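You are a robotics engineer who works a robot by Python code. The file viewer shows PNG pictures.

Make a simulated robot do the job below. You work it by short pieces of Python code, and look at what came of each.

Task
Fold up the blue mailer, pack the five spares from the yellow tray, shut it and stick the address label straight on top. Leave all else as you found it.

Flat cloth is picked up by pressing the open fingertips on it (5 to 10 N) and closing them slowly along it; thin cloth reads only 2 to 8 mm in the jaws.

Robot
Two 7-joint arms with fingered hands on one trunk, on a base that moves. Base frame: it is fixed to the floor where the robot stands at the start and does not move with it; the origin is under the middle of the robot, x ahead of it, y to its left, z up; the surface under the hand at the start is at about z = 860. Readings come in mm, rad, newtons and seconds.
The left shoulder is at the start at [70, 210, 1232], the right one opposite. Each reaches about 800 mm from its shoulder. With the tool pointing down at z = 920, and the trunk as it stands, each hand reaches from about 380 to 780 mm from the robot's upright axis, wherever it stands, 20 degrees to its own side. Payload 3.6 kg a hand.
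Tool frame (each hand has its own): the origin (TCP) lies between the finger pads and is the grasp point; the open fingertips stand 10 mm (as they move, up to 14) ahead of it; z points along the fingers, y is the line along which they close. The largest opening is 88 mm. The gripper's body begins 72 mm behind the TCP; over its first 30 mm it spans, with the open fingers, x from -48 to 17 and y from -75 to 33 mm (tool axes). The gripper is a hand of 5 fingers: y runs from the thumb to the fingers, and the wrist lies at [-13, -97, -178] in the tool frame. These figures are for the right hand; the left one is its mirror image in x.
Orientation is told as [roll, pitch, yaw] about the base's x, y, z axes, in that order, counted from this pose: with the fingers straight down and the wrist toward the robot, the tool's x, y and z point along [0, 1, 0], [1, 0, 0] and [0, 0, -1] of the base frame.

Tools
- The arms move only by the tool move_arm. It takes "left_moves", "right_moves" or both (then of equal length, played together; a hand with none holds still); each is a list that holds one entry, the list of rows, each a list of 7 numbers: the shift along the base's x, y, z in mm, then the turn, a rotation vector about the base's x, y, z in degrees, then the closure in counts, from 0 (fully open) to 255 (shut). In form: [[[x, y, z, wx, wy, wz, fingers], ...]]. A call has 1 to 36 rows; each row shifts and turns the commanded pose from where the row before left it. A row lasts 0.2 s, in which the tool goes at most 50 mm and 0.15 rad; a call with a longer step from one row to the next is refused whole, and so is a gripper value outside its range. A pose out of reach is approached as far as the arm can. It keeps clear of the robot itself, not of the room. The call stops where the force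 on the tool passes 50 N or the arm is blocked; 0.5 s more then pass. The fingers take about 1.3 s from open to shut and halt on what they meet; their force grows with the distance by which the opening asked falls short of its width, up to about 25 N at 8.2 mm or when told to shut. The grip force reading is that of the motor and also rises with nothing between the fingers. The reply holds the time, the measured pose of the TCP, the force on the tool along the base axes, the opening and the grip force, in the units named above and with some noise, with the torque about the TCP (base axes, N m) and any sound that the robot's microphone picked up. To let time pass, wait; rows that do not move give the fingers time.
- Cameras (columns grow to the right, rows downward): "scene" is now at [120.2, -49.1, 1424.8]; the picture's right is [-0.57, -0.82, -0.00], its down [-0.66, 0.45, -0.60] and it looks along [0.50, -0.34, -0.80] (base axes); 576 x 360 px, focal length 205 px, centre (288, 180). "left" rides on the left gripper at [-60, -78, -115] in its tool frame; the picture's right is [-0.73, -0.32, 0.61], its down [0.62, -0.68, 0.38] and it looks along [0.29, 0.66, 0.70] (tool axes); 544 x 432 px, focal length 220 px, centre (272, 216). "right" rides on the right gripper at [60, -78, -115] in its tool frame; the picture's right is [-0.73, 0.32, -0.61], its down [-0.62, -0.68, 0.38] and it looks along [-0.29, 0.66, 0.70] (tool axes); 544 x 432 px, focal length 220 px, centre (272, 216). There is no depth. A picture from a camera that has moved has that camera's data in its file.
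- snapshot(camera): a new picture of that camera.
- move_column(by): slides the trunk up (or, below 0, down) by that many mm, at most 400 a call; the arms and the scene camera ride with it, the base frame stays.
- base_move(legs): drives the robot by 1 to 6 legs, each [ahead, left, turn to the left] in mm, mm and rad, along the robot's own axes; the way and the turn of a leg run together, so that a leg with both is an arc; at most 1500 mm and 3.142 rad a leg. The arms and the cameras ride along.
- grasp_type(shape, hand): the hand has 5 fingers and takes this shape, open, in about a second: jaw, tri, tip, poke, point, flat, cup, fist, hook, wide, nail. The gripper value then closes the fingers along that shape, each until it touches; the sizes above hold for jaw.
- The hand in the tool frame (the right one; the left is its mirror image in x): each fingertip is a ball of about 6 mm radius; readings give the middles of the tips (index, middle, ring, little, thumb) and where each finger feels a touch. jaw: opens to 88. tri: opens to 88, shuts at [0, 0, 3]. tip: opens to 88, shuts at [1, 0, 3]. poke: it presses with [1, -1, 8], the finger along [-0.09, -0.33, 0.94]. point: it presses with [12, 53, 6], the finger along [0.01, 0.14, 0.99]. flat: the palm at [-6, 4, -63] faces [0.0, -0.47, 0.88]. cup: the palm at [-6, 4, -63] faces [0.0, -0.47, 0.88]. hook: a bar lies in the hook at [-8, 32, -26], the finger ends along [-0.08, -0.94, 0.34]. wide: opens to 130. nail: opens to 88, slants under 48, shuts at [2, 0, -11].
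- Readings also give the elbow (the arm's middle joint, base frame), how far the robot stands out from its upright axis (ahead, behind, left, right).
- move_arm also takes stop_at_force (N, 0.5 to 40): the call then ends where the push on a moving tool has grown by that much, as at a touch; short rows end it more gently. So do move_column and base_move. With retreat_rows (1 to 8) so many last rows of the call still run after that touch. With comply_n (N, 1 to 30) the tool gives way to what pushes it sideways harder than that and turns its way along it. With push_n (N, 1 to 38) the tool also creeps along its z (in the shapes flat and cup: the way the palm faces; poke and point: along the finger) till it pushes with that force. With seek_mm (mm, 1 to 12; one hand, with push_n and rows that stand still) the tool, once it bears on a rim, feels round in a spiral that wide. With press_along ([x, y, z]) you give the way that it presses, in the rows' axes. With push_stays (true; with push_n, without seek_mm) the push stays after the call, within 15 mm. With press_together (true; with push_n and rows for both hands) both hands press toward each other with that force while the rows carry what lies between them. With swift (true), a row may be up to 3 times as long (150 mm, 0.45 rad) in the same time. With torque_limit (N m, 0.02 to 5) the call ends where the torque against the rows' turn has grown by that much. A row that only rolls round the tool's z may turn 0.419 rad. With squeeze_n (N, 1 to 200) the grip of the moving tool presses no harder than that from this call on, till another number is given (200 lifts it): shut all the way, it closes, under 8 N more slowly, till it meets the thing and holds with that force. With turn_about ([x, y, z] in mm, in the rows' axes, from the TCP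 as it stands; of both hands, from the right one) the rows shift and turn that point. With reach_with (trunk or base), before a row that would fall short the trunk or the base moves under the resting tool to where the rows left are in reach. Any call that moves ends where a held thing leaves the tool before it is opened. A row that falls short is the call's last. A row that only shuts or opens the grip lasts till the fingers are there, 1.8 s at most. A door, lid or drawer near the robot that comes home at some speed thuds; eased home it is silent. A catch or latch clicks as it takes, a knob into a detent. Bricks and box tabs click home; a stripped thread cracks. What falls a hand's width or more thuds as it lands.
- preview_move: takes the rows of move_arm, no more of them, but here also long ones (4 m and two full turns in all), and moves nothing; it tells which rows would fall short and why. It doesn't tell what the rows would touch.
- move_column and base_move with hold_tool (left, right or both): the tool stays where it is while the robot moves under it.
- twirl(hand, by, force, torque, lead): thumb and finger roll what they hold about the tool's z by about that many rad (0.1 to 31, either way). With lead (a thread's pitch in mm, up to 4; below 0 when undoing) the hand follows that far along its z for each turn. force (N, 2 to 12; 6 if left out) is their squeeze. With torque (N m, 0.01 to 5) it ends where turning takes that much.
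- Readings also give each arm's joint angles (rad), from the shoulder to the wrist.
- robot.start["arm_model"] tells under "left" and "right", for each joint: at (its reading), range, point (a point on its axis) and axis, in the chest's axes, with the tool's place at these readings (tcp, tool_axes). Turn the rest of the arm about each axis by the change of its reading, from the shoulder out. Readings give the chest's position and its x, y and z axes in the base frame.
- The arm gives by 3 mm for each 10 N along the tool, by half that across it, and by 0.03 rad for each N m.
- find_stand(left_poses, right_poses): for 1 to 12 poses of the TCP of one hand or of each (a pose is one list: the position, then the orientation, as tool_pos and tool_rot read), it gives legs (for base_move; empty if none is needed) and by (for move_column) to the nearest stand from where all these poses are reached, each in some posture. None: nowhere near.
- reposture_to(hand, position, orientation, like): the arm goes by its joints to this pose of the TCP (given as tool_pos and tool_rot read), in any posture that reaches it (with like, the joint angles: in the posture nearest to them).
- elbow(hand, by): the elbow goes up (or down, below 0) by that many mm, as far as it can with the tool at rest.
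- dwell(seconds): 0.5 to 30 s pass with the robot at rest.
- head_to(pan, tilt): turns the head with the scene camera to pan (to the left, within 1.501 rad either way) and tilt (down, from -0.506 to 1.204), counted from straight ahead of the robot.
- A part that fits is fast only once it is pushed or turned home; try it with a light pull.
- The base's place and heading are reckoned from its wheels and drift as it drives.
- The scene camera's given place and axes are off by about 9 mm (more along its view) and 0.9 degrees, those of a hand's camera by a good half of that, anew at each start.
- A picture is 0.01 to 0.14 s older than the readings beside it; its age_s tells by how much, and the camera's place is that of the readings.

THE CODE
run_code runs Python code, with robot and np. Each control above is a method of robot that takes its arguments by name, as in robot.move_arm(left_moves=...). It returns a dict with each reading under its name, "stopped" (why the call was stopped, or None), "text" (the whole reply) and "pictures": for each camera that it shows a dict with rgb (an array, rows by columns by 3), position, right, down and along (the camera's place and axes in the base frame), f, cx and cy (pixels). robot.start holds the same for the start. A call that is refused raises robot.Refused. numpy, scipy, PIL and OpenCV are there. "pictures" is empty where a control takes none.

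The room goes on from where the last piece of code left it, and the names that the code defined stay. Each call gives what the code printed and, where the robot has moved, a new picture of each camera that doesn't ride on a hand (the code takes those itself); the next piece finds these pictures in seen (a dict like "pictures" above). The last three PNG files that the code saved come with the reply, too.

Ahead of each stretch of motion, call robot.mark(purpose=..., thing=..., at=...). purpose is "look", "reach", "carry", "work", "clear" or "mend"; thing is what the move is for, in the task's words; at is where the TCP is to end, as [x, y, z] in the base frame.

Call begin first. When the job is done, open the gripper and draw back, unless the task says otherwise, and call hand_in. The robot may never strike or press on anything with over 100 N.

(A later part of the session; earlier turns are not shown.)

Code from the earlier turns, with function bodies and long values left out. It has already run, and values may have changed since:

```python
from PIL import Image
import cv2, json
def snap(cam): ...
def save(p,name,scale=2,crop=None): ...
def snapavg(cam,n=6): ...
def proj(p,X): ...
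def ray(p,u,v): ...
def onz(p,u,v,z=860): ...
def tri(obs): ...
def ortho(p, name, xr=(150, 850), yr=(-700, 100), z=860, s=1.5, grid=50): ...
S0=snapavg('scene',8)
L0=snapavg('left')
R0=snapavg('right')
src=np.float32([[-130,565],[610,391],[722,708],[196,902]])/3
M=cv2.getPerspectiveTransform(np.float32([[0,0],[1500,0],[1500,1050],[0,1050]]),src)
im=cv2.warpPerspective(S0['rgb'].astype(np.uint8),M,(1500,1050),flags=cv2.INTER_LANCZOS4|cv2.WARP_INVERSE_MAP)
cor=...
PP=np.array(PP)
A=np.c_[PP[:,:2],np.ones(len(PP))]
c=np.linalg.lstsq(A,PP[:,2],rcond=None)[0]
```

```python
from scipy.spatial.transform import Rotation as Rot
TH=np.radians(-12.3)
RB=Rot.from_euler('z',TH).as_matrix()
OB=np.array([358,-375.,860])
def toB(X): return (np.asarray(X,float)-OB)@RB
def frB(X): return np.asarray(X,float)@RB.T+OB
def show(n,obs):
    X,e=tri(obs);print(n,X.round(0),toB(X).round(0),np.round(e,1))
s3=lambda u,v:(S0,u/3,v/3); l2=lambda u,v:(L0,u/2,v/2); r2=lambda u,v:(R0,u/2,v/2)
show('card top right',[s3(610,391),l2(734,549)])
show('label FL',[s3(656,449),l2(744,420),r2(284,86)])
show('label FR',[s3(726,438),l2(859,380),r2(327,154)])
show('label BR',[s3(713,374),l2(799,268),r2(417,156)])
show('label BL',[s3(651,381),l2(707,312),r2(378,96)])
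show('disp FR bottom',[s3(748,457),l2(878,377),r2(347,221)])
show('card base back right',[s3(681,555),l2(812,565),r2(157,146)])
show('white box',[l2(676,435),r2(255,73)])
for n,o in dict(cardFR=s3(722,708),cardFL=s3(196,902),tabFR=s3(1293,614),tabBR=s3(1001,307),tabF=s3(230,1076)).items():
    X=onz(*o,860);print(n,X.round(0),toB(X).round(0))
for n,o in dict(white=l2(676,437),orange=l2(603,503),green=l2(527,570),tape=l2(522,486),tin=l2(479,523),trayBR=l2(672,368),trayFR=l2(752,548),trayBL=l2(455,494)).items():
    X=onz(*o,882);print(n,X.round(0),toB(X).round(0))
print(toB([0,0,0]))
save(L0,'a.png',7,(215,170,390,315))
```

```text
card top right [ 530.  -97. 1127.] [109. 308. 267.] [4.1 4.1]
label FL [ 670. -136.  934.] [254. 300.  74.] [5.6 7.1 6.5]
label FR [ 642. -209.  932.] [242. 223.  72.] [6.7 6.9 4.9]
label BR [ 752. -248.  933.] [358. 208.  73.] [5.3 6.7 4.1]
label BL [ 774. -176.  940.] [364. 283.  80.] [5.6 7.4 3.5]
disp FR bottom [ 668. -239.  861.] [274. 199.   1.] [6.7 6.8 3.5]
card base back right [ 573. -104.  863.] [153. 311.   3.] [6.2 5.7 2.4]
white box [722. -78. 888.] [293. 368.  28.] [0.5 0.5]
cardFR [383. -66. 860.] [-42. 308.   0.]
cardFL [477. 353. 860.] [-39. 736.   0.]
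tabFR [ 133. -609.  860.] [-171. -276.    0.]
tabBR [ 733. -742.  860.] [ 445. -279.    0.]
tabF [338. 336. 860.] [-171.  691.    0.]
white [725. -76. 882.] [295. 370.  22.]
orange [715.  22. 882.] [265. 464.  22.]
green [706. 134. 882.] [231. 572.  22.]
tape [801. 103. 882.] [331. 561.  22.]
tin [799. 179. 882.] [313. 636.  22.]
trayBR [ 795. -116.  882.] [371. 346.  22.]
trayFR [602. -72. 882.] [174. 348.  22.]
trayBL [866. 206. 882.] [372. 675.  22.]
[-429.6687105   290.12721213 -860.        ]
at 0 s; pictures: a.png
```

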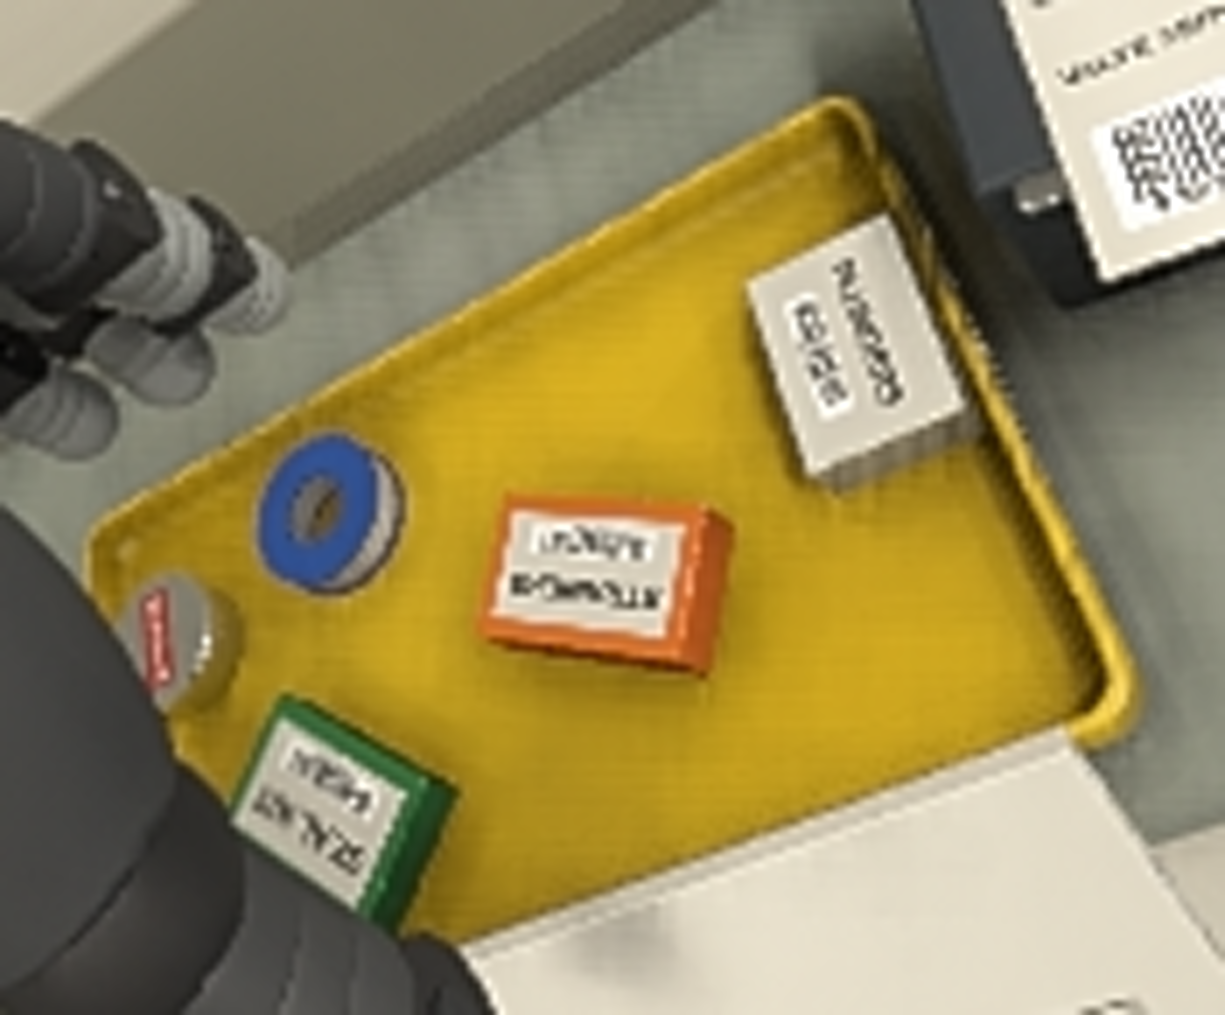

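```python
from scipy.optimize import least_squares
AM=robot.start['arm_model']
R0T=np.array([[0,1,0],[1,0,0],[0,0,-1.]]).T   # columns = tool axes in base
def rpy2R(r): return Rot.from_euler('xyz',r).as_matrix()@R0T
def R2rpy(R): return Rot.from_matrix(R@R0T.T).as_euler('xyz')
def rodr(a,t):
    K=np.array([[0,-a[2],a[1]],[a[2],0,-a[0]],[-a[1],a[0],0]]);return np.eye(3)+np.sin(t)*K+(1-np.cos(t))*K@K
_A={h:dict(at=np.array(AM[h]['at']),pt=np.array(AM[h]['point']),ax=np.array([np.array(a)/np.linalg.norm(a) for a in AM[h]['axis']]),tcp=np.array(AM[h]['tcp']),R=np.array(AM[h]['tool_axes']).T,rng=np.array(AM[h]['range'])) for h in AM}
def fk(h,q,full=False):
    m=_A[h];R=np.eye(3);t=np.zeros(3);P=[];AX=[]
    for i in range(7):
        P.append(R@m['pt'][i]+t);AX.append(R@m['ax'][i])
        Ri=rodr(m['ax'][i],q[i]-m['at'][i]); t=t+R@(m['pt'][i]-Ri@m['pt'][i]);R=R@Ri
    if full: return R@m['tcp']+t,R@m['R'],np.array(P),np.array(AX)
    return R@m['tcp']+t,R@m['R']
ST=dict(robot.start)
def upd(r):
    global ST
    ST={**ST,**r};return r
def brief(r=None):
    r=r or ST
    print('t',r.get('time_s'),'stopped',r.get('stopped'))
    for h in('left','right'):
        if h+'_tool_pos' in r:
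            print(h,'B',toB(r[h+'_tool_pos']).round(1),'rot',np.round(r[h+'_tool_rot'],3),'F',(np.array(r[h+'_contact_force'])@RB).round(1),'gap',r[h+'_finger_gap'],'gf',r[h+'_grasp_force'],'q',np.round(r[h+'_joint angles'],2))
robot.mark(purpose='look',thing='floor beside the table',at=list(ST['right_tool_pos']))
r=upd(robot.head_to(pan=-1.5,tilt=0.85))
print(r['text'])
S1=snapavg('scene',3);save(S1,'a.png',2)
```

```text
time_s: 1.6
left_tool_pos: [566.0, -50.9, 1144.5]
left_tool_rot: [0.0, 0.002, 0.0]
left_contact_force: [0.5, -0.5, 0.4]
left_wrist_torque: [-0.01, -0.02, 0.0]
left_finger_gap: 87.6
left_grasp_force: 0.1
left_shape: jaw
left_fingertips: [[-5.1, 48.5, 1.8], [8.4, 50.5, 3.1], [23.2, 49.3, -1.1], [35.7, 47.9, -15.9], [0.2, -49.7, 1.1]]
left_joint angles: [1.857, 0.185, -1.648, 1.506, 1.223, -1.414, 1.363]
left_elbow: [366.6, 236.4, 1316.0]
right_tool_pos: [323.2, -468.5, 1145.2]
right_tool_rot: [0.002, 0.001, 0.001]
right_contact_force: [-0.1, 0.6, 0.5]
right_wrist_torque: [0.0, -0.04, -0.01]
right_finger_gap: 87.7
right_grasp_force: 0.0
right_shape: jaw
right_fingertips: [[5.7, 48.7, 2.1], [-9.4, 50.1, 2.3], [-23.4, 50.5, -0.7], [-35.8, 47.0, -15.9], [-0.4, -49.5, 0.9]]
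right_joint angles: [-1.138, 1.101, 1.637, 2.203, 1.576, -1.414, 0.164]
right_elbow: [-31.5, -499.0, 1189.0]
trunk travel left (down, up): [-768.0, 172.0]
robot x, y, heading: [2.3, -3.1, 0.001]
stands out: [630.0, 267.0, 296.0, 558.0]
chest position: [2.5, -2.3, 1231.8]
chest axes: [[1.0, 0.0, -0.0019], [0.0, 1.0, 0.0018], [0.0019, -0.0018, 1.0]]
head pan, tilt: [-1.501, 0.848]
at 2 s; pictures: scene, a.png
```

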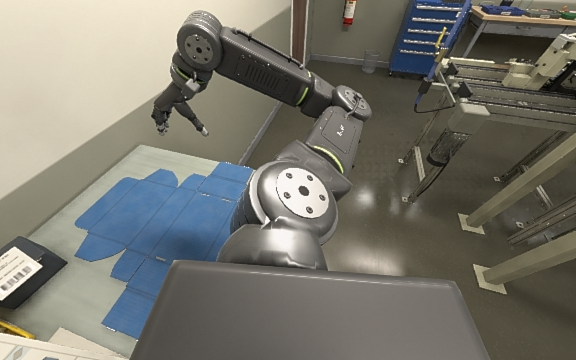

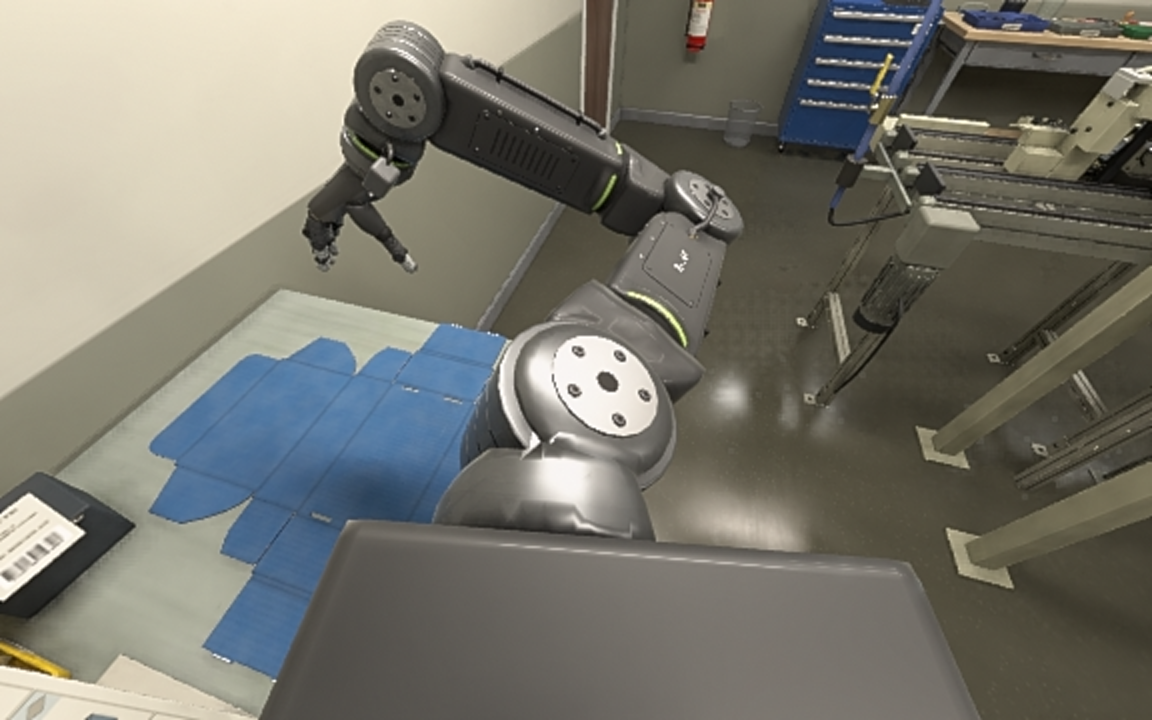

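```python
for n,(u,v) in dict(foot1=(815,398),foot2=(803,322),post1=(920,430),post1b=(925,460),post2=(948,532),post2b=(958,575),foot3=(1040,448),foot4=(1020,485)).items():
    X=onz(S1,u/2,v/2,0);print(n,X.round(0),toB(X).round(0))
for z in (700,900,1000):
  for n,(u,v) in dict(motor=(900,240),rail=(875,140),cable=(835,215)).items():
    X=onz(S1,u/2,v/2,z);print(z,n,X.round(0),toB(X).round(0))
for h in('left','right'):
    p,R,P,AX=fk(h,ST[h+'_joint angles'],True)
    C=np.array(ST['chest axes']).T
    print(h,(C@p+ST['chest position']).round(1),ST[h+'_tool_pos'],R2rpy(C@R).round(4))
```

```text
foot1 [ -898. -1198.     0.] [-1052. -1072.  -860.]
foot2 [ -987. -1680.     0.] [-1036. -1562.  -860.]
post1 [-1273. -1065.    -0.] [-1446. -1022.  -860.]
post1b [-1227.  -929.     0.] [-1431.  -879.  -860.]
post2 [-1174.  -656.     0.] [-1437.  -600.  -860.]
post2b [-1135.  -519.     0.] [-1428.  -459.  -860.]
foot3 [-1704. -1014.     0.] [-1878. -1064.  -860.]
foot4 [-1527.  -849.     0.] [-1741.  -865.  -860.]
700 motor [ -899. -1314.   700.] [-1028. -1186.  -160.]
700 rail [-1152. -2144.   700.] [-1098. -2050.  -160.]
700 cable [ -744. -1458.   700.] [ -846. -1293.  -160.]
900 motor [-637. -979.  900.] [-843. -802.   40.]
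900 rail [ -820. -1582.   900.] [ -894. -1430.    40.]
900 cable [ -524. -1084.   900.] [-711. -880.   40.]
1000 motor [-506. -812. 1000.] [-751. -611.  140.]
1000 rail [ -655. -1301.  1000.] [ -792. -1120.   140.]
1000 cable [-415. -896. 1000.] [-644. -674.  140.]
left [ 564.2  -48.2 1145.5] [566.0, -50.9, 1144.5] [0.0023 0.0002 0.0016]
right [ 321.3 -465.8 1145.9] [323.2, -468.5, 1145.2] [0.0001 0.0001 0.0014]
at 2 s; pictures: none, as the robot has not moved
```

```python
def ori(yaw=0,pitch=0,roll=0):
    "tool orientation in table frame B (deg): roll about hand's forward axis, then pitch, then yaw"
    return Rot.from_euler('xyz',[roll,pitch,yaw],degrees=True).as_matrix()@R0T
def ik(h,p,R,q0,wq=0.02,it=60):
    m=_A[h];q=np.array(q0,float);lo=m['rng'][:,0]+0.02;hi=m['rng'][:,1]-0.02;mid=(lo+hi)/2;half=(hi-lo)/2
    for k in range(it):
        pp,RR,P,AX=fk(h,q,True)
        e=np.r_[(p-pp)/200,Rot.from_matrix(R@RR.T).as_rotvec()]
        J=np.r_[np.cross(AX,pp-P).T/200,AX.T]
        u=(q-mid)/half
        W=np.diag(1/(1+30*u**8))
        Jp=W@J.T@np.linalg.inv(J@W@J.T+1e-3*np.eye(6))
        g=-(u**5)/half*0.5
        dq=Jp@e+(np.eye(7)-Jp@J)@g*(1 if k<it-8 else 0)
        n=np.abs(dq).max()
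        if n>0.3:dq*=0.3/n
        q=np.clip(q+dq,lo,hi)
    pp,RR=fk(h,q)
    return q,np.linalg.norm(p-pp),np.linalg.norm(Rot.from_matrix(R@RR.T).as_rotvec()),np.min(half-np.abs(q-mid))
QS={'left':np.array([0.6,0.6,-0.8,1.5,0.6,-0.5,0.5]),'right':np.array([0.6,0.6,0.8,1.5,-0.6,-0.5,-0.5])}
def ikB(h,pB,RBt,stand,q0=None):
    x,y,yaw,z=stand;Rz=Rot.from_euler('z',yaw,degrees=True).as_matrix()
    p=Rz.T@(np.array(pB,float)-[x,y,z-860]);R=Rz.T@RBt
    return ik(h,p,R,ST[h+'_joint angles'] if q0 is None else q0)
poses=[('left',(-30,0,8),ori(-90,0,30)),('left',(-140,-120,8),ori(-90,0,30)),('left',(-100,-120,8),ori(-90,0,0)),('left',(-110,2,40),ori(-90)),('left',(-110,60,140),ori(-90,-40)),
('right',(40,-360,-60),ori(90,-20)),('right',(40,-300,0),ori(100,-20)),('right',(-50,-300,10),ori(110,-10)),('right',(-320,-120,-60),ori(0,-20)),('right',(-220,-120,10),ori(0,-10)),('right',(-110,-242,40),ori(90)),('right',(-110,-300,140),ori(90,-40)),('right',(-110,-120,8),ori(90))]
for stand in [(-600,-120,0,1232),(-660,-120,0,1232),(-720,-120,0,1232),(-660,-120,0,1130),(-660,-120,0,1330)]:
    print(stand)
    for h,p,R in poses:
        q,e,er,mg=ikB(h,p,R,stand)
        print('  ',h,p,round(e),round(er,2),round(mg,2),q.round(2))
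```

```text
(-600, -120, 0, 1232)
   left (-30, 0, 8) 0 0.0 0.79 [ 0.95  0.74 -1.32  1.54  1.39 -0.6  -1.12]
   left (-140, -120, 8) 0 0.0 0.58 [ 0.88  0.62 -1.44  1.91  0.64 -0.74 -0.32]
   left (-100, -120, 8) 0 0.0 0.52 [ 1.14  0.44 -1.52  1.39  1.66 -0.87 -0.8 ]
   left (-110, 2, 40) 0 0.0 0.47 [ 1.21  0.78 -1.54  1.58  1.84 -0.92 -0.98]
   left (-110, 60, 140) 0 0.0 0.17 [ 0.76  0.92 -0.85  1.44  2.46 -1.22 -1.53]
   right (40, -360, -60) 377 0.74 0.0 [-1.13  2.43  0.94  0.94  2.84 -1.02 -2.09]
   right (40, -300, 0) 331 0.66 0.0 [-1.13  2.55  0.96  0.86  2.84 -1.18 -2.03]
   right (-50, -300, 10) 216 0.45 0.0 [-1.13  2.55  0.74  1.13  2.84 -1.08 -2.07]
   right (-320, -120, -60) 0 0.0 0.43 [-0.52  0.14 -0.84  2.04 -1.12 -0.96  1.07]
   right (-220, -120, 10) 224 0.51 0.0 [-1.13  2.55  0.75  2.38  0.37 -1.39  2.63]
   right (-110, -242, 40) 90 0.18 0.0 [-1.13  2.55  0.62  1.63  2.84 -0.49 -1.59]
   right (-110, -300, 140) 135 0.6 0.0 [-1.13  2.09  1.    1.54  2.84 -1.   -1.98]
   right (-110, -120, 8) 199 0.38 0.0 [-1.13  2.55  0.74  1.65  2.73 -0.29 -1.31]
(-660, -120, 0, 1232)
   left (-30, 0, 8) 0 0.0 0.69 [ 0.97  0.56 -1.2   1.21  1.55 -0.7  -1.4 ]
   left (-140, -120, 8) 0 0.0 0.72 [ 0.94  0.54 -1.4   1.68  0.86 -0.67 -0.54]
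   left (-100, -120, 8) 0 0.0 0.45 [ 1.18  0.28 -1.51  1.02  1.84 -0.95 -1.06]
   left (-110, 2, 40) 0 0.0 0.4 [ 1.26  0.62 -1.56  1.25  1.99 -1.   -1.17]
   left (-110, 60, 140) 0 0.0 0.08 [ 1.02  0.78 -1.09  1.08  2.56 -1.32 -1.64]
   right (40, -360, -60) 434 0.78 0.0 [-1.13  2.52  1.02  0.73  2.84 -1.13 -2.06]
   right (40, -300, 0) 398 0.72 0.0 [-1.13  2.55  1.06  0.64  2.84 -1.3  -2.03]
   right (-50, -300, 10) 280 0.53 0.0 [-1.13  2.55  0.82  0.89  2.84 -1.22 -2.07]
   right (-320, -120, -60) 0 0.0 0.44 [-0.37  0.08 -0.77  1.98 -0.96 -0.96  0.96]
   right (-220, -120, 10) 242 0.52 0.0 [-1.13  2.55  0.77  2.24  0.41 -1.39  2.5 ]
   right (-110, -242, 40) 148 0.28 0.0 [-1.13  2.55  0.7   1.38  2.84 -0.65 -1.6 ]
   right (-110, -300, 140) 184 0.65 0.0 [-1.13  2.21  1.1   1.33  2.84 -1.07 -1.93]
   right (-110, -120, 8) 241 0.44 0.0 [-1.13  2.55  0.77  1.44  2.84 -0.43 -1.45]
(-720, -120, 0, 1232)
   left (-30, 0, 8) 0 0.0 0.57 [ 1.04  0.31 -1.05  0.7   1.65 -0.83 -1.75]
   left (-140, -120, 8) 0 0.0 0.76 [ 1.    0.44 -1.36  1.41  1.11 -0.63 -0.82]
   left (-100, -120, 8) 3 0.01 0.14 [ 1.24 -0.1  -1.45  0.19  2.03 -1.14 -1.51]
   left (-110, 2, 40) 0 0.0 0.27 [ 1.31  0.39 -1.61  0.77  2.16 -1.12 -1.41]
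   left (-110, 60, 140) 24 0.14 0.0 [ 1.25  0.51 -1.42  0.5   2.78 -1.39 -1.81]
   right (40, -360, -60) 497 0.84 0.0 [-1.13  2.55  1.13  0.53  2.84 -1.23 -2.07]
   right (40, -300, 0) 465 0.81 0.0 [-1.13  2.55  1.16  0.44  2.84 -1.38 -2.05]
   right (-50, -300, 10) 349 0.63 0.0 [-1.13  2.55  0.9   0.65  2.84 -1.33 -2.08]
   right (-320, -120, -60) 304 0.48 0.0 [-1.13  2.55  0.64  2.3   0.07 -1.39  2.68]
   right (-220, -120, 10) 254 0.52 0.0 [-1.13  2.55  0.79  2.08  0.44 -1.28  2.39]
   right (-110, -242, 40) 213 0.38 0.0 [-1.13  2.55  0.77  1.13  2.84 -0.79 -1.63]
   right (-110, -300, 140) 240 0.68 0.0 [-1.13  2.32  1.2   1.1   2.84 -1.16 -1.89]
   right (-110, -120, 8) 295 0.51 0.0 [-1.13  2.55  0.82  1.23  2.84 -0.57 -1.48]
(-660, -120, 0, 1130)
   left (-30, 0, 8) 0 0.0 0.6 [ 1.19  0.67 -1.3   1.4   1.58 -0.79 -1.18]
   left (-140, -120, 8) 0 0.0 0.61 [ 1.22  0.61 -1.47  1.86  1.01 -0.78 -0.4 ]
   left (-100, -120, 8) 0 0.0 0.4 [ 1.42  0.37 -1.6   1.21  1.96 -0.99 -0.9 ]
   left (-110, 2, 40) 0 0.0 0.34 [ 1.53  0.68 -1.68  1.38  2.12 -1.06 -1.05]
   left (-110, 60, 140) 0 0.0 0.09 [ 1.17  0.85 -1.07  1.23  2.57 -1.3  -1.41]
   right (40, -360, -60) 357 0.65 0.0 [-1.13  2.55  1.08  0.61  2.84 -1.3  -1.94]
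   right (40, -300, 0) 335 0.66 0.0 [-1.13  2.55  1.14  0.52  2.84 -1.39 -1.91]
   right (-50, -300, 10) 203 0.4 0.0 [-1.13  2.55  0.88  0.82  2.84 -1.38 -1.96]
   right (-320, -120, -60) 196 0.5 0.0 [-1.13  2.55  0.75  2.49  0.27 -1.39  2.73]
   right (-220, -120, 10) 150 0.36 0.0 [-1.13  2.55  0.97  2.28  0.66 -1.39  2.27]
   right (-110, -242, 40) 48 0.1 0.0 [-1.13  2.55  0.75  1.4   2.81 -0.81 -1.44]
   right (-110, -300, 140) 118 0.48 0.0 [-1.13  2.2   1.2   1.32  2.84 -1.15 -1.71]
   right (-110, -120, 8) 160 0.32 0.0 [-1.13  2.55  0.88  1.43  2.69 -0.61 -1.21]
(-660, -120, 0, 1330)
   left (-30, 0, 8) 0 0.0 0.72 [ 0.8   0.36 -1.02  0.83  1.61 -0.68 -1.81]
   left (-140, -120, 8) 0 0.0 0.82 [ 0.79  0.44 -1.42  1.4   0.86 -0.47 -0.71]
   left (-100, -120, 8) 0 0.0 0.44 [ 1.    0.07 -1.35  0.56  1.81 -0.95 -1.4 ]
   left (-110, 2, 40) 0 0.0 0.42 [ 1.04  0.48 -1.44  0.98  1.92 -0.98 -1.37]
   left (-110, 60, 140) 2 0.01 0.0 [ 0.96  0.61 -1.21  0.74  2.63 -1.39 -1.91]
   right (40, -360, -60) 516 0.93 0.0 [-1.13  2.48  0.99  0.83  2.84 -0.97 -2.19]
   right (40, -300, 0) 471 0.84 0.0 [-1.13  2.55  1.    0.73  2.84 -1.14 -2.14]
   right (-50, -300, 10) 366 0.67 0.0 [-1.13  2.55  0.79  0.93  2.84 -1.07 -2.18]
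   right (-320, -120, -60) 0 0.0 0.52 [-0.24  0.14 -0.86  1.6  -1.1  -0.88  1.38]
   right (-220, -120, 10) 340 0.65 0.0 [-1.13  2.55  0.64  2.18  0.2  -1.39  2.67]
   right (-110, -242, 40) 255 0.46 0.0 [-1.13  2.55  0.69  1.38  2.84 -0.51 -1.73]
   right (-110, -300, 140) 264 0.81 0.0 [-1.13  2.22  1.04  1.33  2.84 -1.   -2.12]
   right (-110, -120, 8) 329 0.59 0.0 [-1.13  2.55  0.61  1.42  0.33  0.33  1.07]
at 2 s; pictures: none, as the robot has not moved
```

```python
QN=np.array([0.9,0.6,-1.3,1.5,1.3,-0.7,-0.8])
for h in('left','right'):
    p,R=fk(h,QN);print(h,p.round(0),R2rpy(R).round(2))
for stand in [(-580,-120,0,1232),(-630,-120,0,1232),(-630,-120,0,1150)]:
    print(stand)
    for h,p,R in poses:
        q,e,er,mg=ikB(h,p,R,stand,QN)
        print('  ',h,p,round(e),round(er,2),round(mg,2),q.round(2))
```

```text
left [ 535.   60. -392.] [ 0.27 -0.05 -1.44]
right [ 535.  -57. -392.] [-0.27 -0.05  1.44]
(-580, -120, 0, 1232)
   left (-30, 0, 8) 0 0.0 0.75 [ 0.85  0.77 -1.21  1.63  1.28 -0.65 -1.07]
   left (-140, -120, 8) 0 0.0 0.51 [ 0.8   0.63 -1.38  1.98  0.59 -0.79 -0.32]
   left (-100, -120, 8) 0 0.0 0.54 [ 1.12  0.48 -1.52  1.5   1.6  -0.85 -0.72]
   left (-110, 2, 40) 0 0.0 0.49 [ 1.18  0.83 -1.53  1.68  1.79 -0.9  -0.92]
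   left (-110, 60, 140) 0 0.0 0.2 [ 0.66  0.96 -0.77  1.54  2.44 -1.2  -1.5 ]
   right (40, -360, -60) 38 0.14 0.0 [ 1.07  0.3  -1.37  0.06  2.45 -1.39 -2.13]
   right (40, -300, 0) 4 0.24 0.0 [ 1.19  0.21 -1.61  0.05  2.59 -1.39 -2.09]
   right (-50, -300, 10) 0 0.0 0.11 [ 1.28  0.59 -1.78  0.91  2.47 -1.29 -1.91]
   right (-320, -120, -60) 0 0.0 0.42 [-0.56  0.16 -0.87  2.05 -1.18 -0.97  1.12]
   right (-220, -120, 10) 0 0.0 0.19 [-0.36 -0.17 -0.65  2.18 -0.71 -1.2   0.43]
   right (-110, -242, 40) 0 0.0 0.49 [ 1.18  0.84 -1.53  1.68  1.8  -0.9  -0.93]
   right (-110, -300, 140) 0 0.0 0.19 [ 0.67  0.97 -0.77  1.53  2.45 -1.2  -1.52]
   right (-110, -120, 8) 0 0.0 0.55 [ 1.11  0.51 -1.52  1.55  1.57 -0.85 -0.69]
(-630, -120, 0, 1232)
   left (-30, 0, 8) 0 0.0 0.7 [ 0.91  0.64 -1.18  1.38  1.43 -0.69 -1.27]
   left (-140, -120, 8) 0 0.0 0.65 [ 0.85  0.58 -1.34  1.8   0.75 -0.74 -0.48]
   left (-100, -120, 8) 0 0.0 0.49 [ 1.16  0.37 -1.51  1.22  1.75 -0.9  -0.92]
   left (-110, 2, 40) 0 0.0 0.44 [ 1.24  0.71 -1.55  1.43  1.92 -0.96 -1.07]
   left (-110, 60, 140) 0 0.0 0.13 [ 0.89  0.86 -0.97  1.27  2.51 -1.26 -1.58]
   right (40, -360, -60) 69 0.2 0.0 [ 1.1   0.28 -1.29  0.05  2.37 -1.33 -2.11]
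   right (40, -300, 0) 46 0.24 0.0 [ 1.21  0.2  -1.51  0.05  2.5  -1.39 -2.07]
   right (-50, -300, 10) 19 0.14 0.0 [ 1.28  0.28 -1.94  0.3   2.68 -1.39 -2.1 ]
   right (-320, -120, -60) 0 0.0 0.44 [-0.45  0.1  -0.8   2.02 -1.04 -0.95  1.01]
   right (-220, -120, 10) 0 0.0 0.16 [-0.19 -0.19 -0.58  2.07 -0.61 -1.24  0.42]
   right (-110, -242, 40) 0 0.0 0.44 [ 1.23  0.71 -1.55  1.43  1.92 -0.96 -1.08]
   right (-110, -300, 140) 0 0.0 0.12 [ 0.9   0.86 -0.98  1.26  2.52 -1.27 -1.59]
   right (-110, -120, 8) 0 0.0 0.5 [ 1.15  0.41 -1.51  1.29  1.73 -0.89 -0.89]
(-630, -120, 0, 1150)
   left (-30, 0, 8) 0 0.0 0.64 [ 1.11  0.73 -1.28  1.54  1.47 -0.76 -1.1 ]
   left (-140, -120, 8) 0 0.0 0.54 [ 1.14  0.63 -1.46  1.95  0.87 -0.81 -0.32]
   left (-100, -120, 8) 0 0.0 0.46 [ 1.36  0.43 -1.58  1.37  1.85 -0.94 -0.8 ]
   left (-110, 2, 40) 0 0.0 0.39 [ 1.46  0.76 -1.64  1.54  2.02 -1.01 -0.98]
   left (-110, 60, 140) 0 0.0 0.14 [ 1.01  0.92 -0.94  1.39  2.52 -1.26 -1.39]
   right (40, -360, -60) 36 0.21 0.0 [ 1.22  0.3  -1.45  0.05  2.5  -1.39 -2.01]
   right (40, -300, 0) 8 0.32 0.0 [ 1.33  0.21 -1.63  0.05  2.6  -1.39 -1.98]
   right (-50, -300, 10) 13 0.07 0.0 [ 1.49  0.44 -2.02  0.65  2.73 -1.39 -1.94]
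   right (-320, -120, -60) 0 0.0 0.22 [-0.53 -0.01 -0.8   2.27 -0.98 -1.04  0.69]
   right (-220, -120, 10) 3 0.02 0.0 [-0.18 -0.38 -0.57  2.23 -0.69 -1.39  0.16]
   right (-110, -242, 40) 0 0.0 0.39 [ 1.46  0.77 -1.64  1.54  2.03 -1.01 -0.99]
   right (-110, -300, 140) 0 0.0 0.13 [ 1.01  0.93 -0.95  1.38  2.53 -1.26 -1.4 ]
   right (-110, -120, 8) 0 0.0 0.47 [ 1.35  0.47 -1.58  1.43  1.83 -0.93 -0.76]
at 2 s; pictures: none, as the robot has not moved
```

```python
def leg_to(xB,yB,headB):
    x,y,th=ST['robot x, y, heading'];T=frB([xB,yB,0])[:2];dth=TH+np.radians(headB)-th
    c=T-[x,y];a=-(th+dth/2);c=np.array([[np.cos(a),-np.sin(a)],[np.sin(a),np.cos(a)]])@c/np.sinc(dth/2/np.pi)
    return [float(c[0]),float(c[1]),float(dth)]
lg=leg_to(-585,-200,0);print(lg)
robot.mark(purpose='reach',thing='blue mailer',at=[286.,-613.,1144.])
upd(robot.head_to(pan=0.0,tilt=0.85))
r=upd(robot.base_move(legs=[lg]));brief(r);print(r['robot x, y, heading'],toB(r['chest position']),r['chest axes'])
S2=snapavg('scene',6);L2=snapavg('left',4);R2=snapavg('right',4)
save(S2,'a.png',3);save(L2,'b.png',2);save(R2,'c.png',2)
```

```text
[-210.2054559271105, -468.6326965712729, -0.21567549799530256]
t 6.9 stopped None
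left B [ -24.9 -243.3  285.2] rot [-0.001  0.003 -0.219] F [ 0.  -1.4  0.1] gap 87.6 gf 0.0 q [ 1.86  0.19 -1.65  1.51  1.22 -1.41  1.36]
right B [-269.7 -660.6  284.6] rot [ 0.002  0.003 -0.219] F [ 0.2 -0.2  0. ] gap 87.7 gf 0.1 q [-1.14  1.1   1.64  2.2   1.58 -1.41  0.17]
[-257.9, -439.2, -0.219] [-588.10712153 -193.83403623  371.6       ] [[0.976, -0.2178, -0.0025], [0.2178, 0.976, 0.0005], [0.0023, -0.001, 1.0]]
at 7 s; pictures: scene, a.png, b.png, c.png
```

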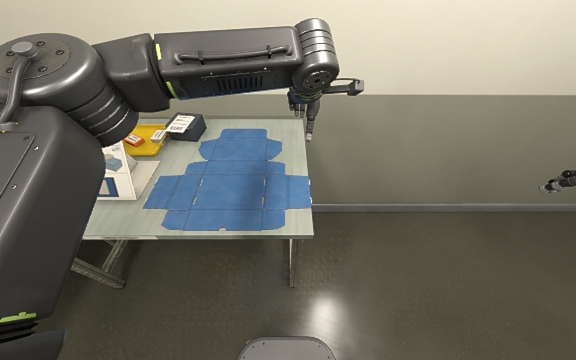

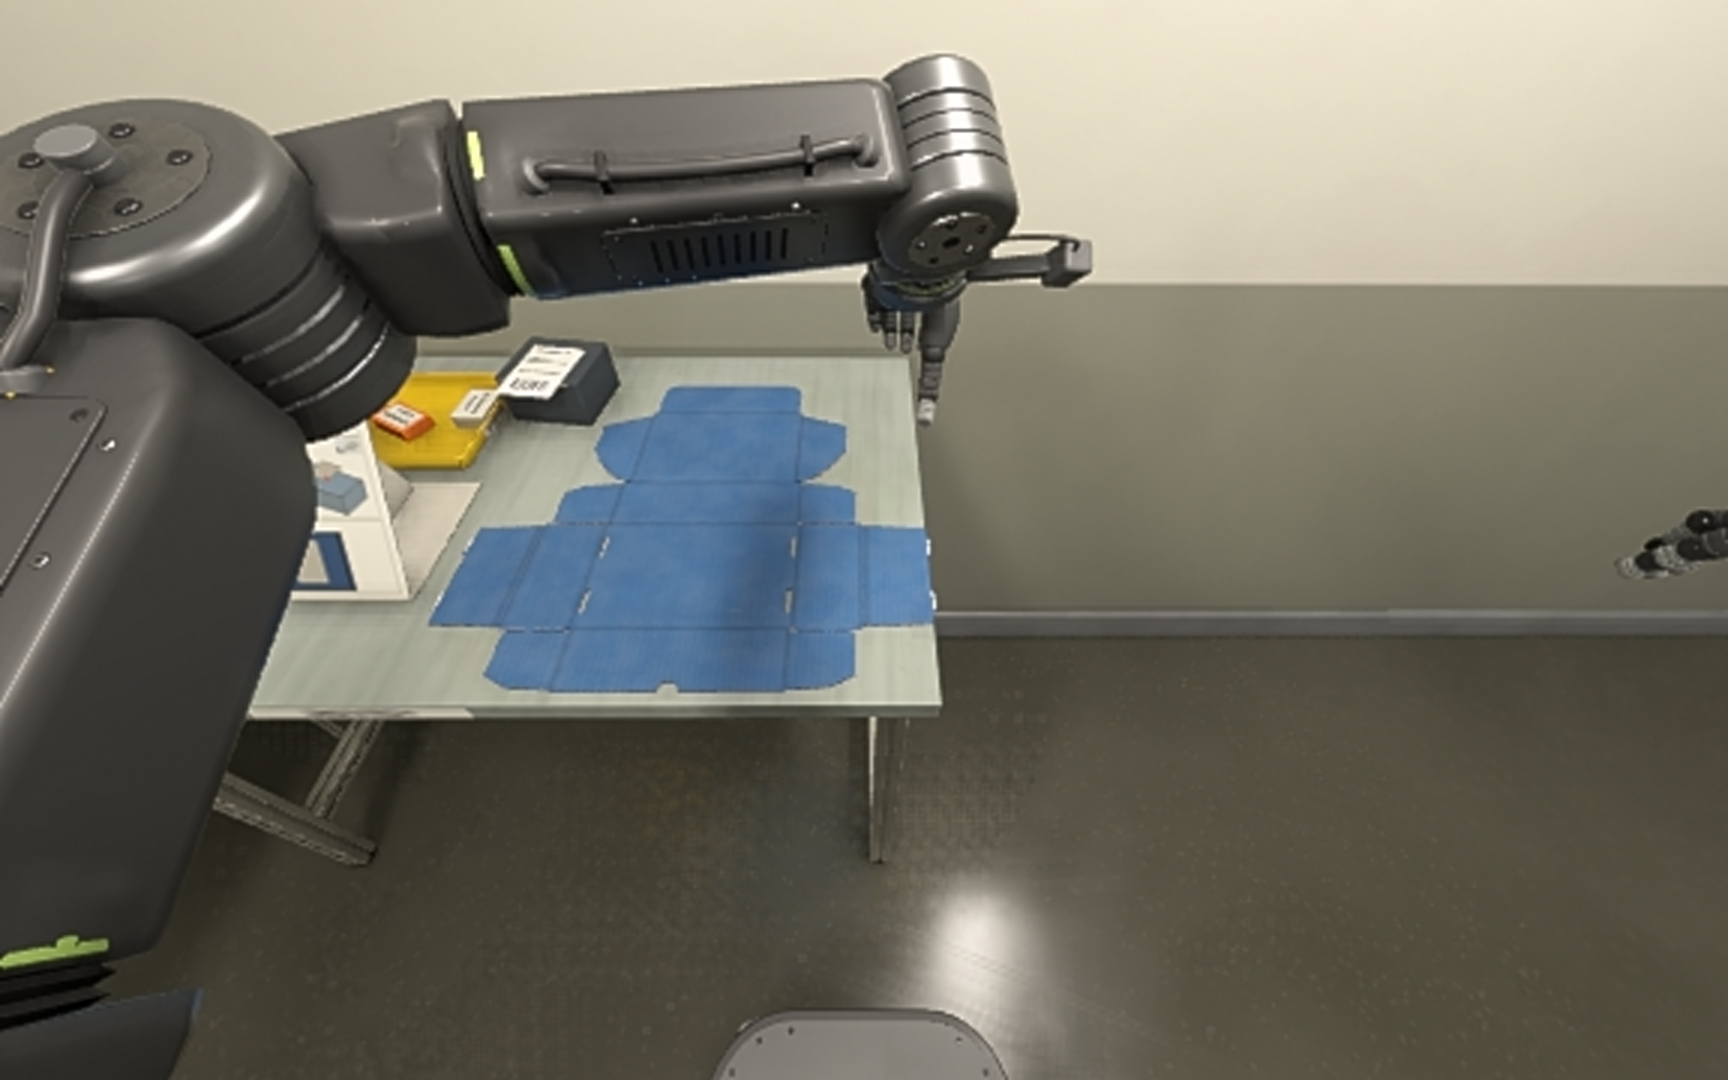

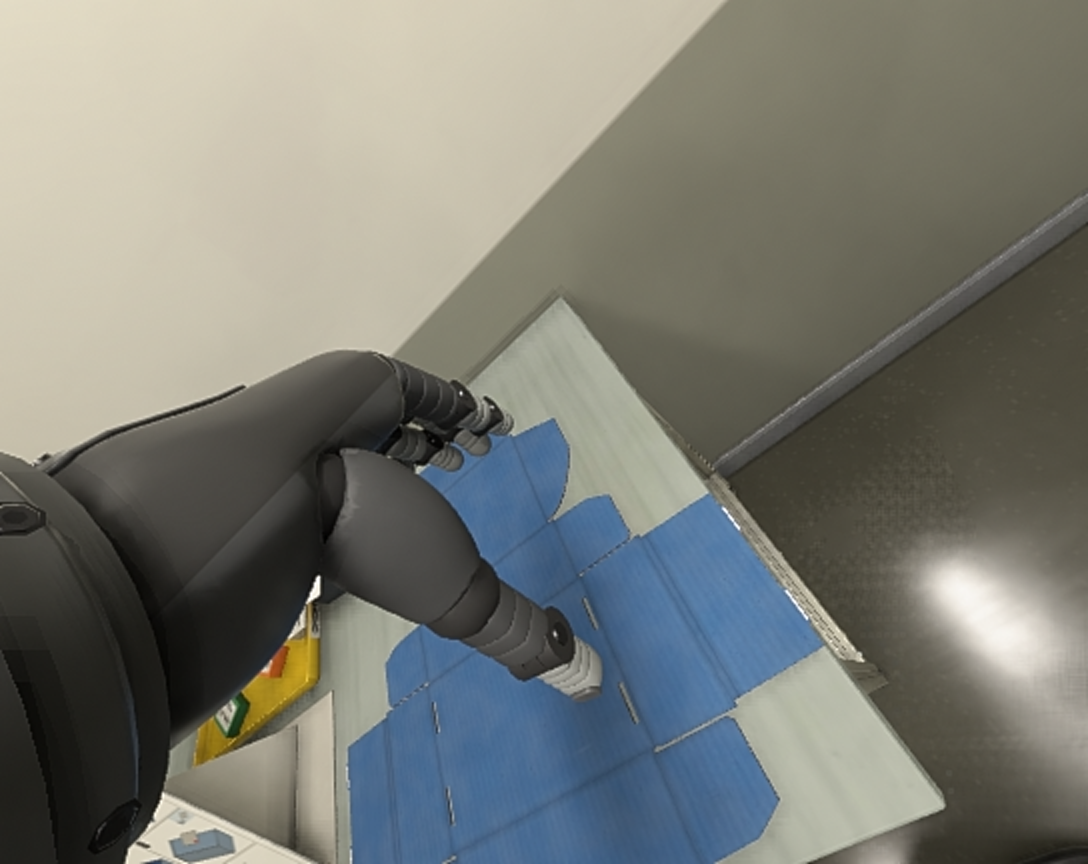

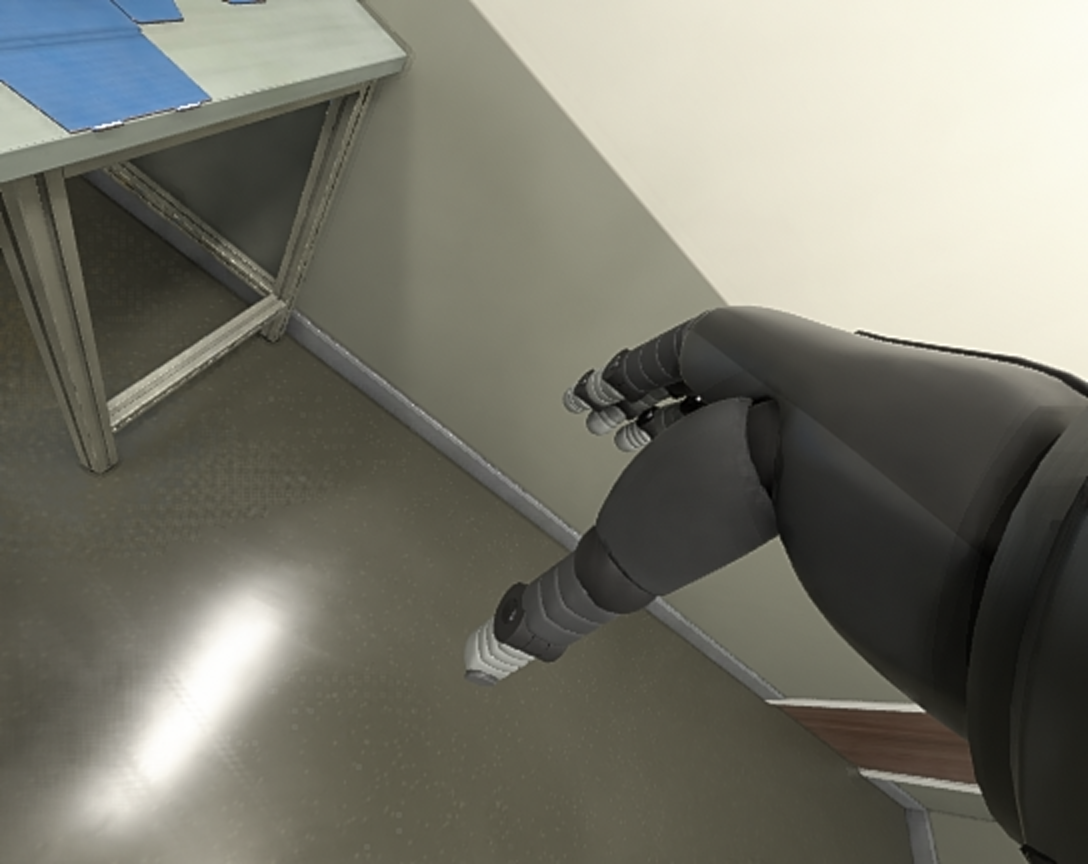

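```python
def orthoB(p,name,xr=(-200,400),yr=(-320,320),z=2,s=2.2,grid=20,org=(0,0,0),gain=None):
    H=int((xr[1]-xr[0])*s);W=int((yr[1]-yr[0])*s)
    xs=xr[1]-np.arange(H)/s; ys=yr[1]-np.arange(W)/s
    X=np.stack(list(np.meshgrid(xs,ys,indexing='ij'))+[np.full((H,W),z)],-1)
    X=X@Rot.from_euler('z',org[2],degrees=True).as_matrix().T+[org[0],org[1],0]
    X=frB(X)
    uv=proj(p,X).astype(np.float32)
    uv[((X-p['position'])@p['along'])<1]=-10
    src=p['rgb'].astype(float)
    if gain: src=(src-gain[0])*gain[1]
    im=np.ascontiguousarray(cv2.remap(np.clip(src,0,255).astype(np.uint8),uv[...,0]-0.5,uv[...,1]-0.5,cv2.INTER_CUBIC))
    if grid:
        ov=im.copy()
        for x in range(int(np.ceil(xr[0]/grid)*grid),int(xr[1]),grid):
            r=int(round((xr[1]-x)*s)); cv2.line(ov,(0,r),(W,r),(255,255,0),1)
        for y in range(int(np.ceil(yr[0]/grid)*grid),int(yr[1]),grid):
            c=int(round((yr[1]-y)*s)); cv2.line(ov,(c,0),(c,H),(255,255,0),1)
        im=cv2.addWeighted(ov,0.2,im,0.8,0)
        for x in range(int(np.ceil(xr[0]/grid)*grid),int(xr[1]),grid):
            cv2.putText(im,str(x),(2,int(round((xr[1]-x)*s))+4),0,0.42,(255,0,0),1)
        for y in range(int(np.ceil(yr[0]/grid)*grid),int(yr[1]),grid):
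            cv2.putText(im,str(y),(int(round((yr[1]-y)*s))-12,12),0,0.42,(255,0,0),1)
    if name: Image.fromarray(im).save(name)
    return im
orthoB(R0,'a.png');orthoB(L2,'b.png');orthoB(S2,'c.png');
```

```text
at 7 s; pictures: a.png, b.png, c.png
```

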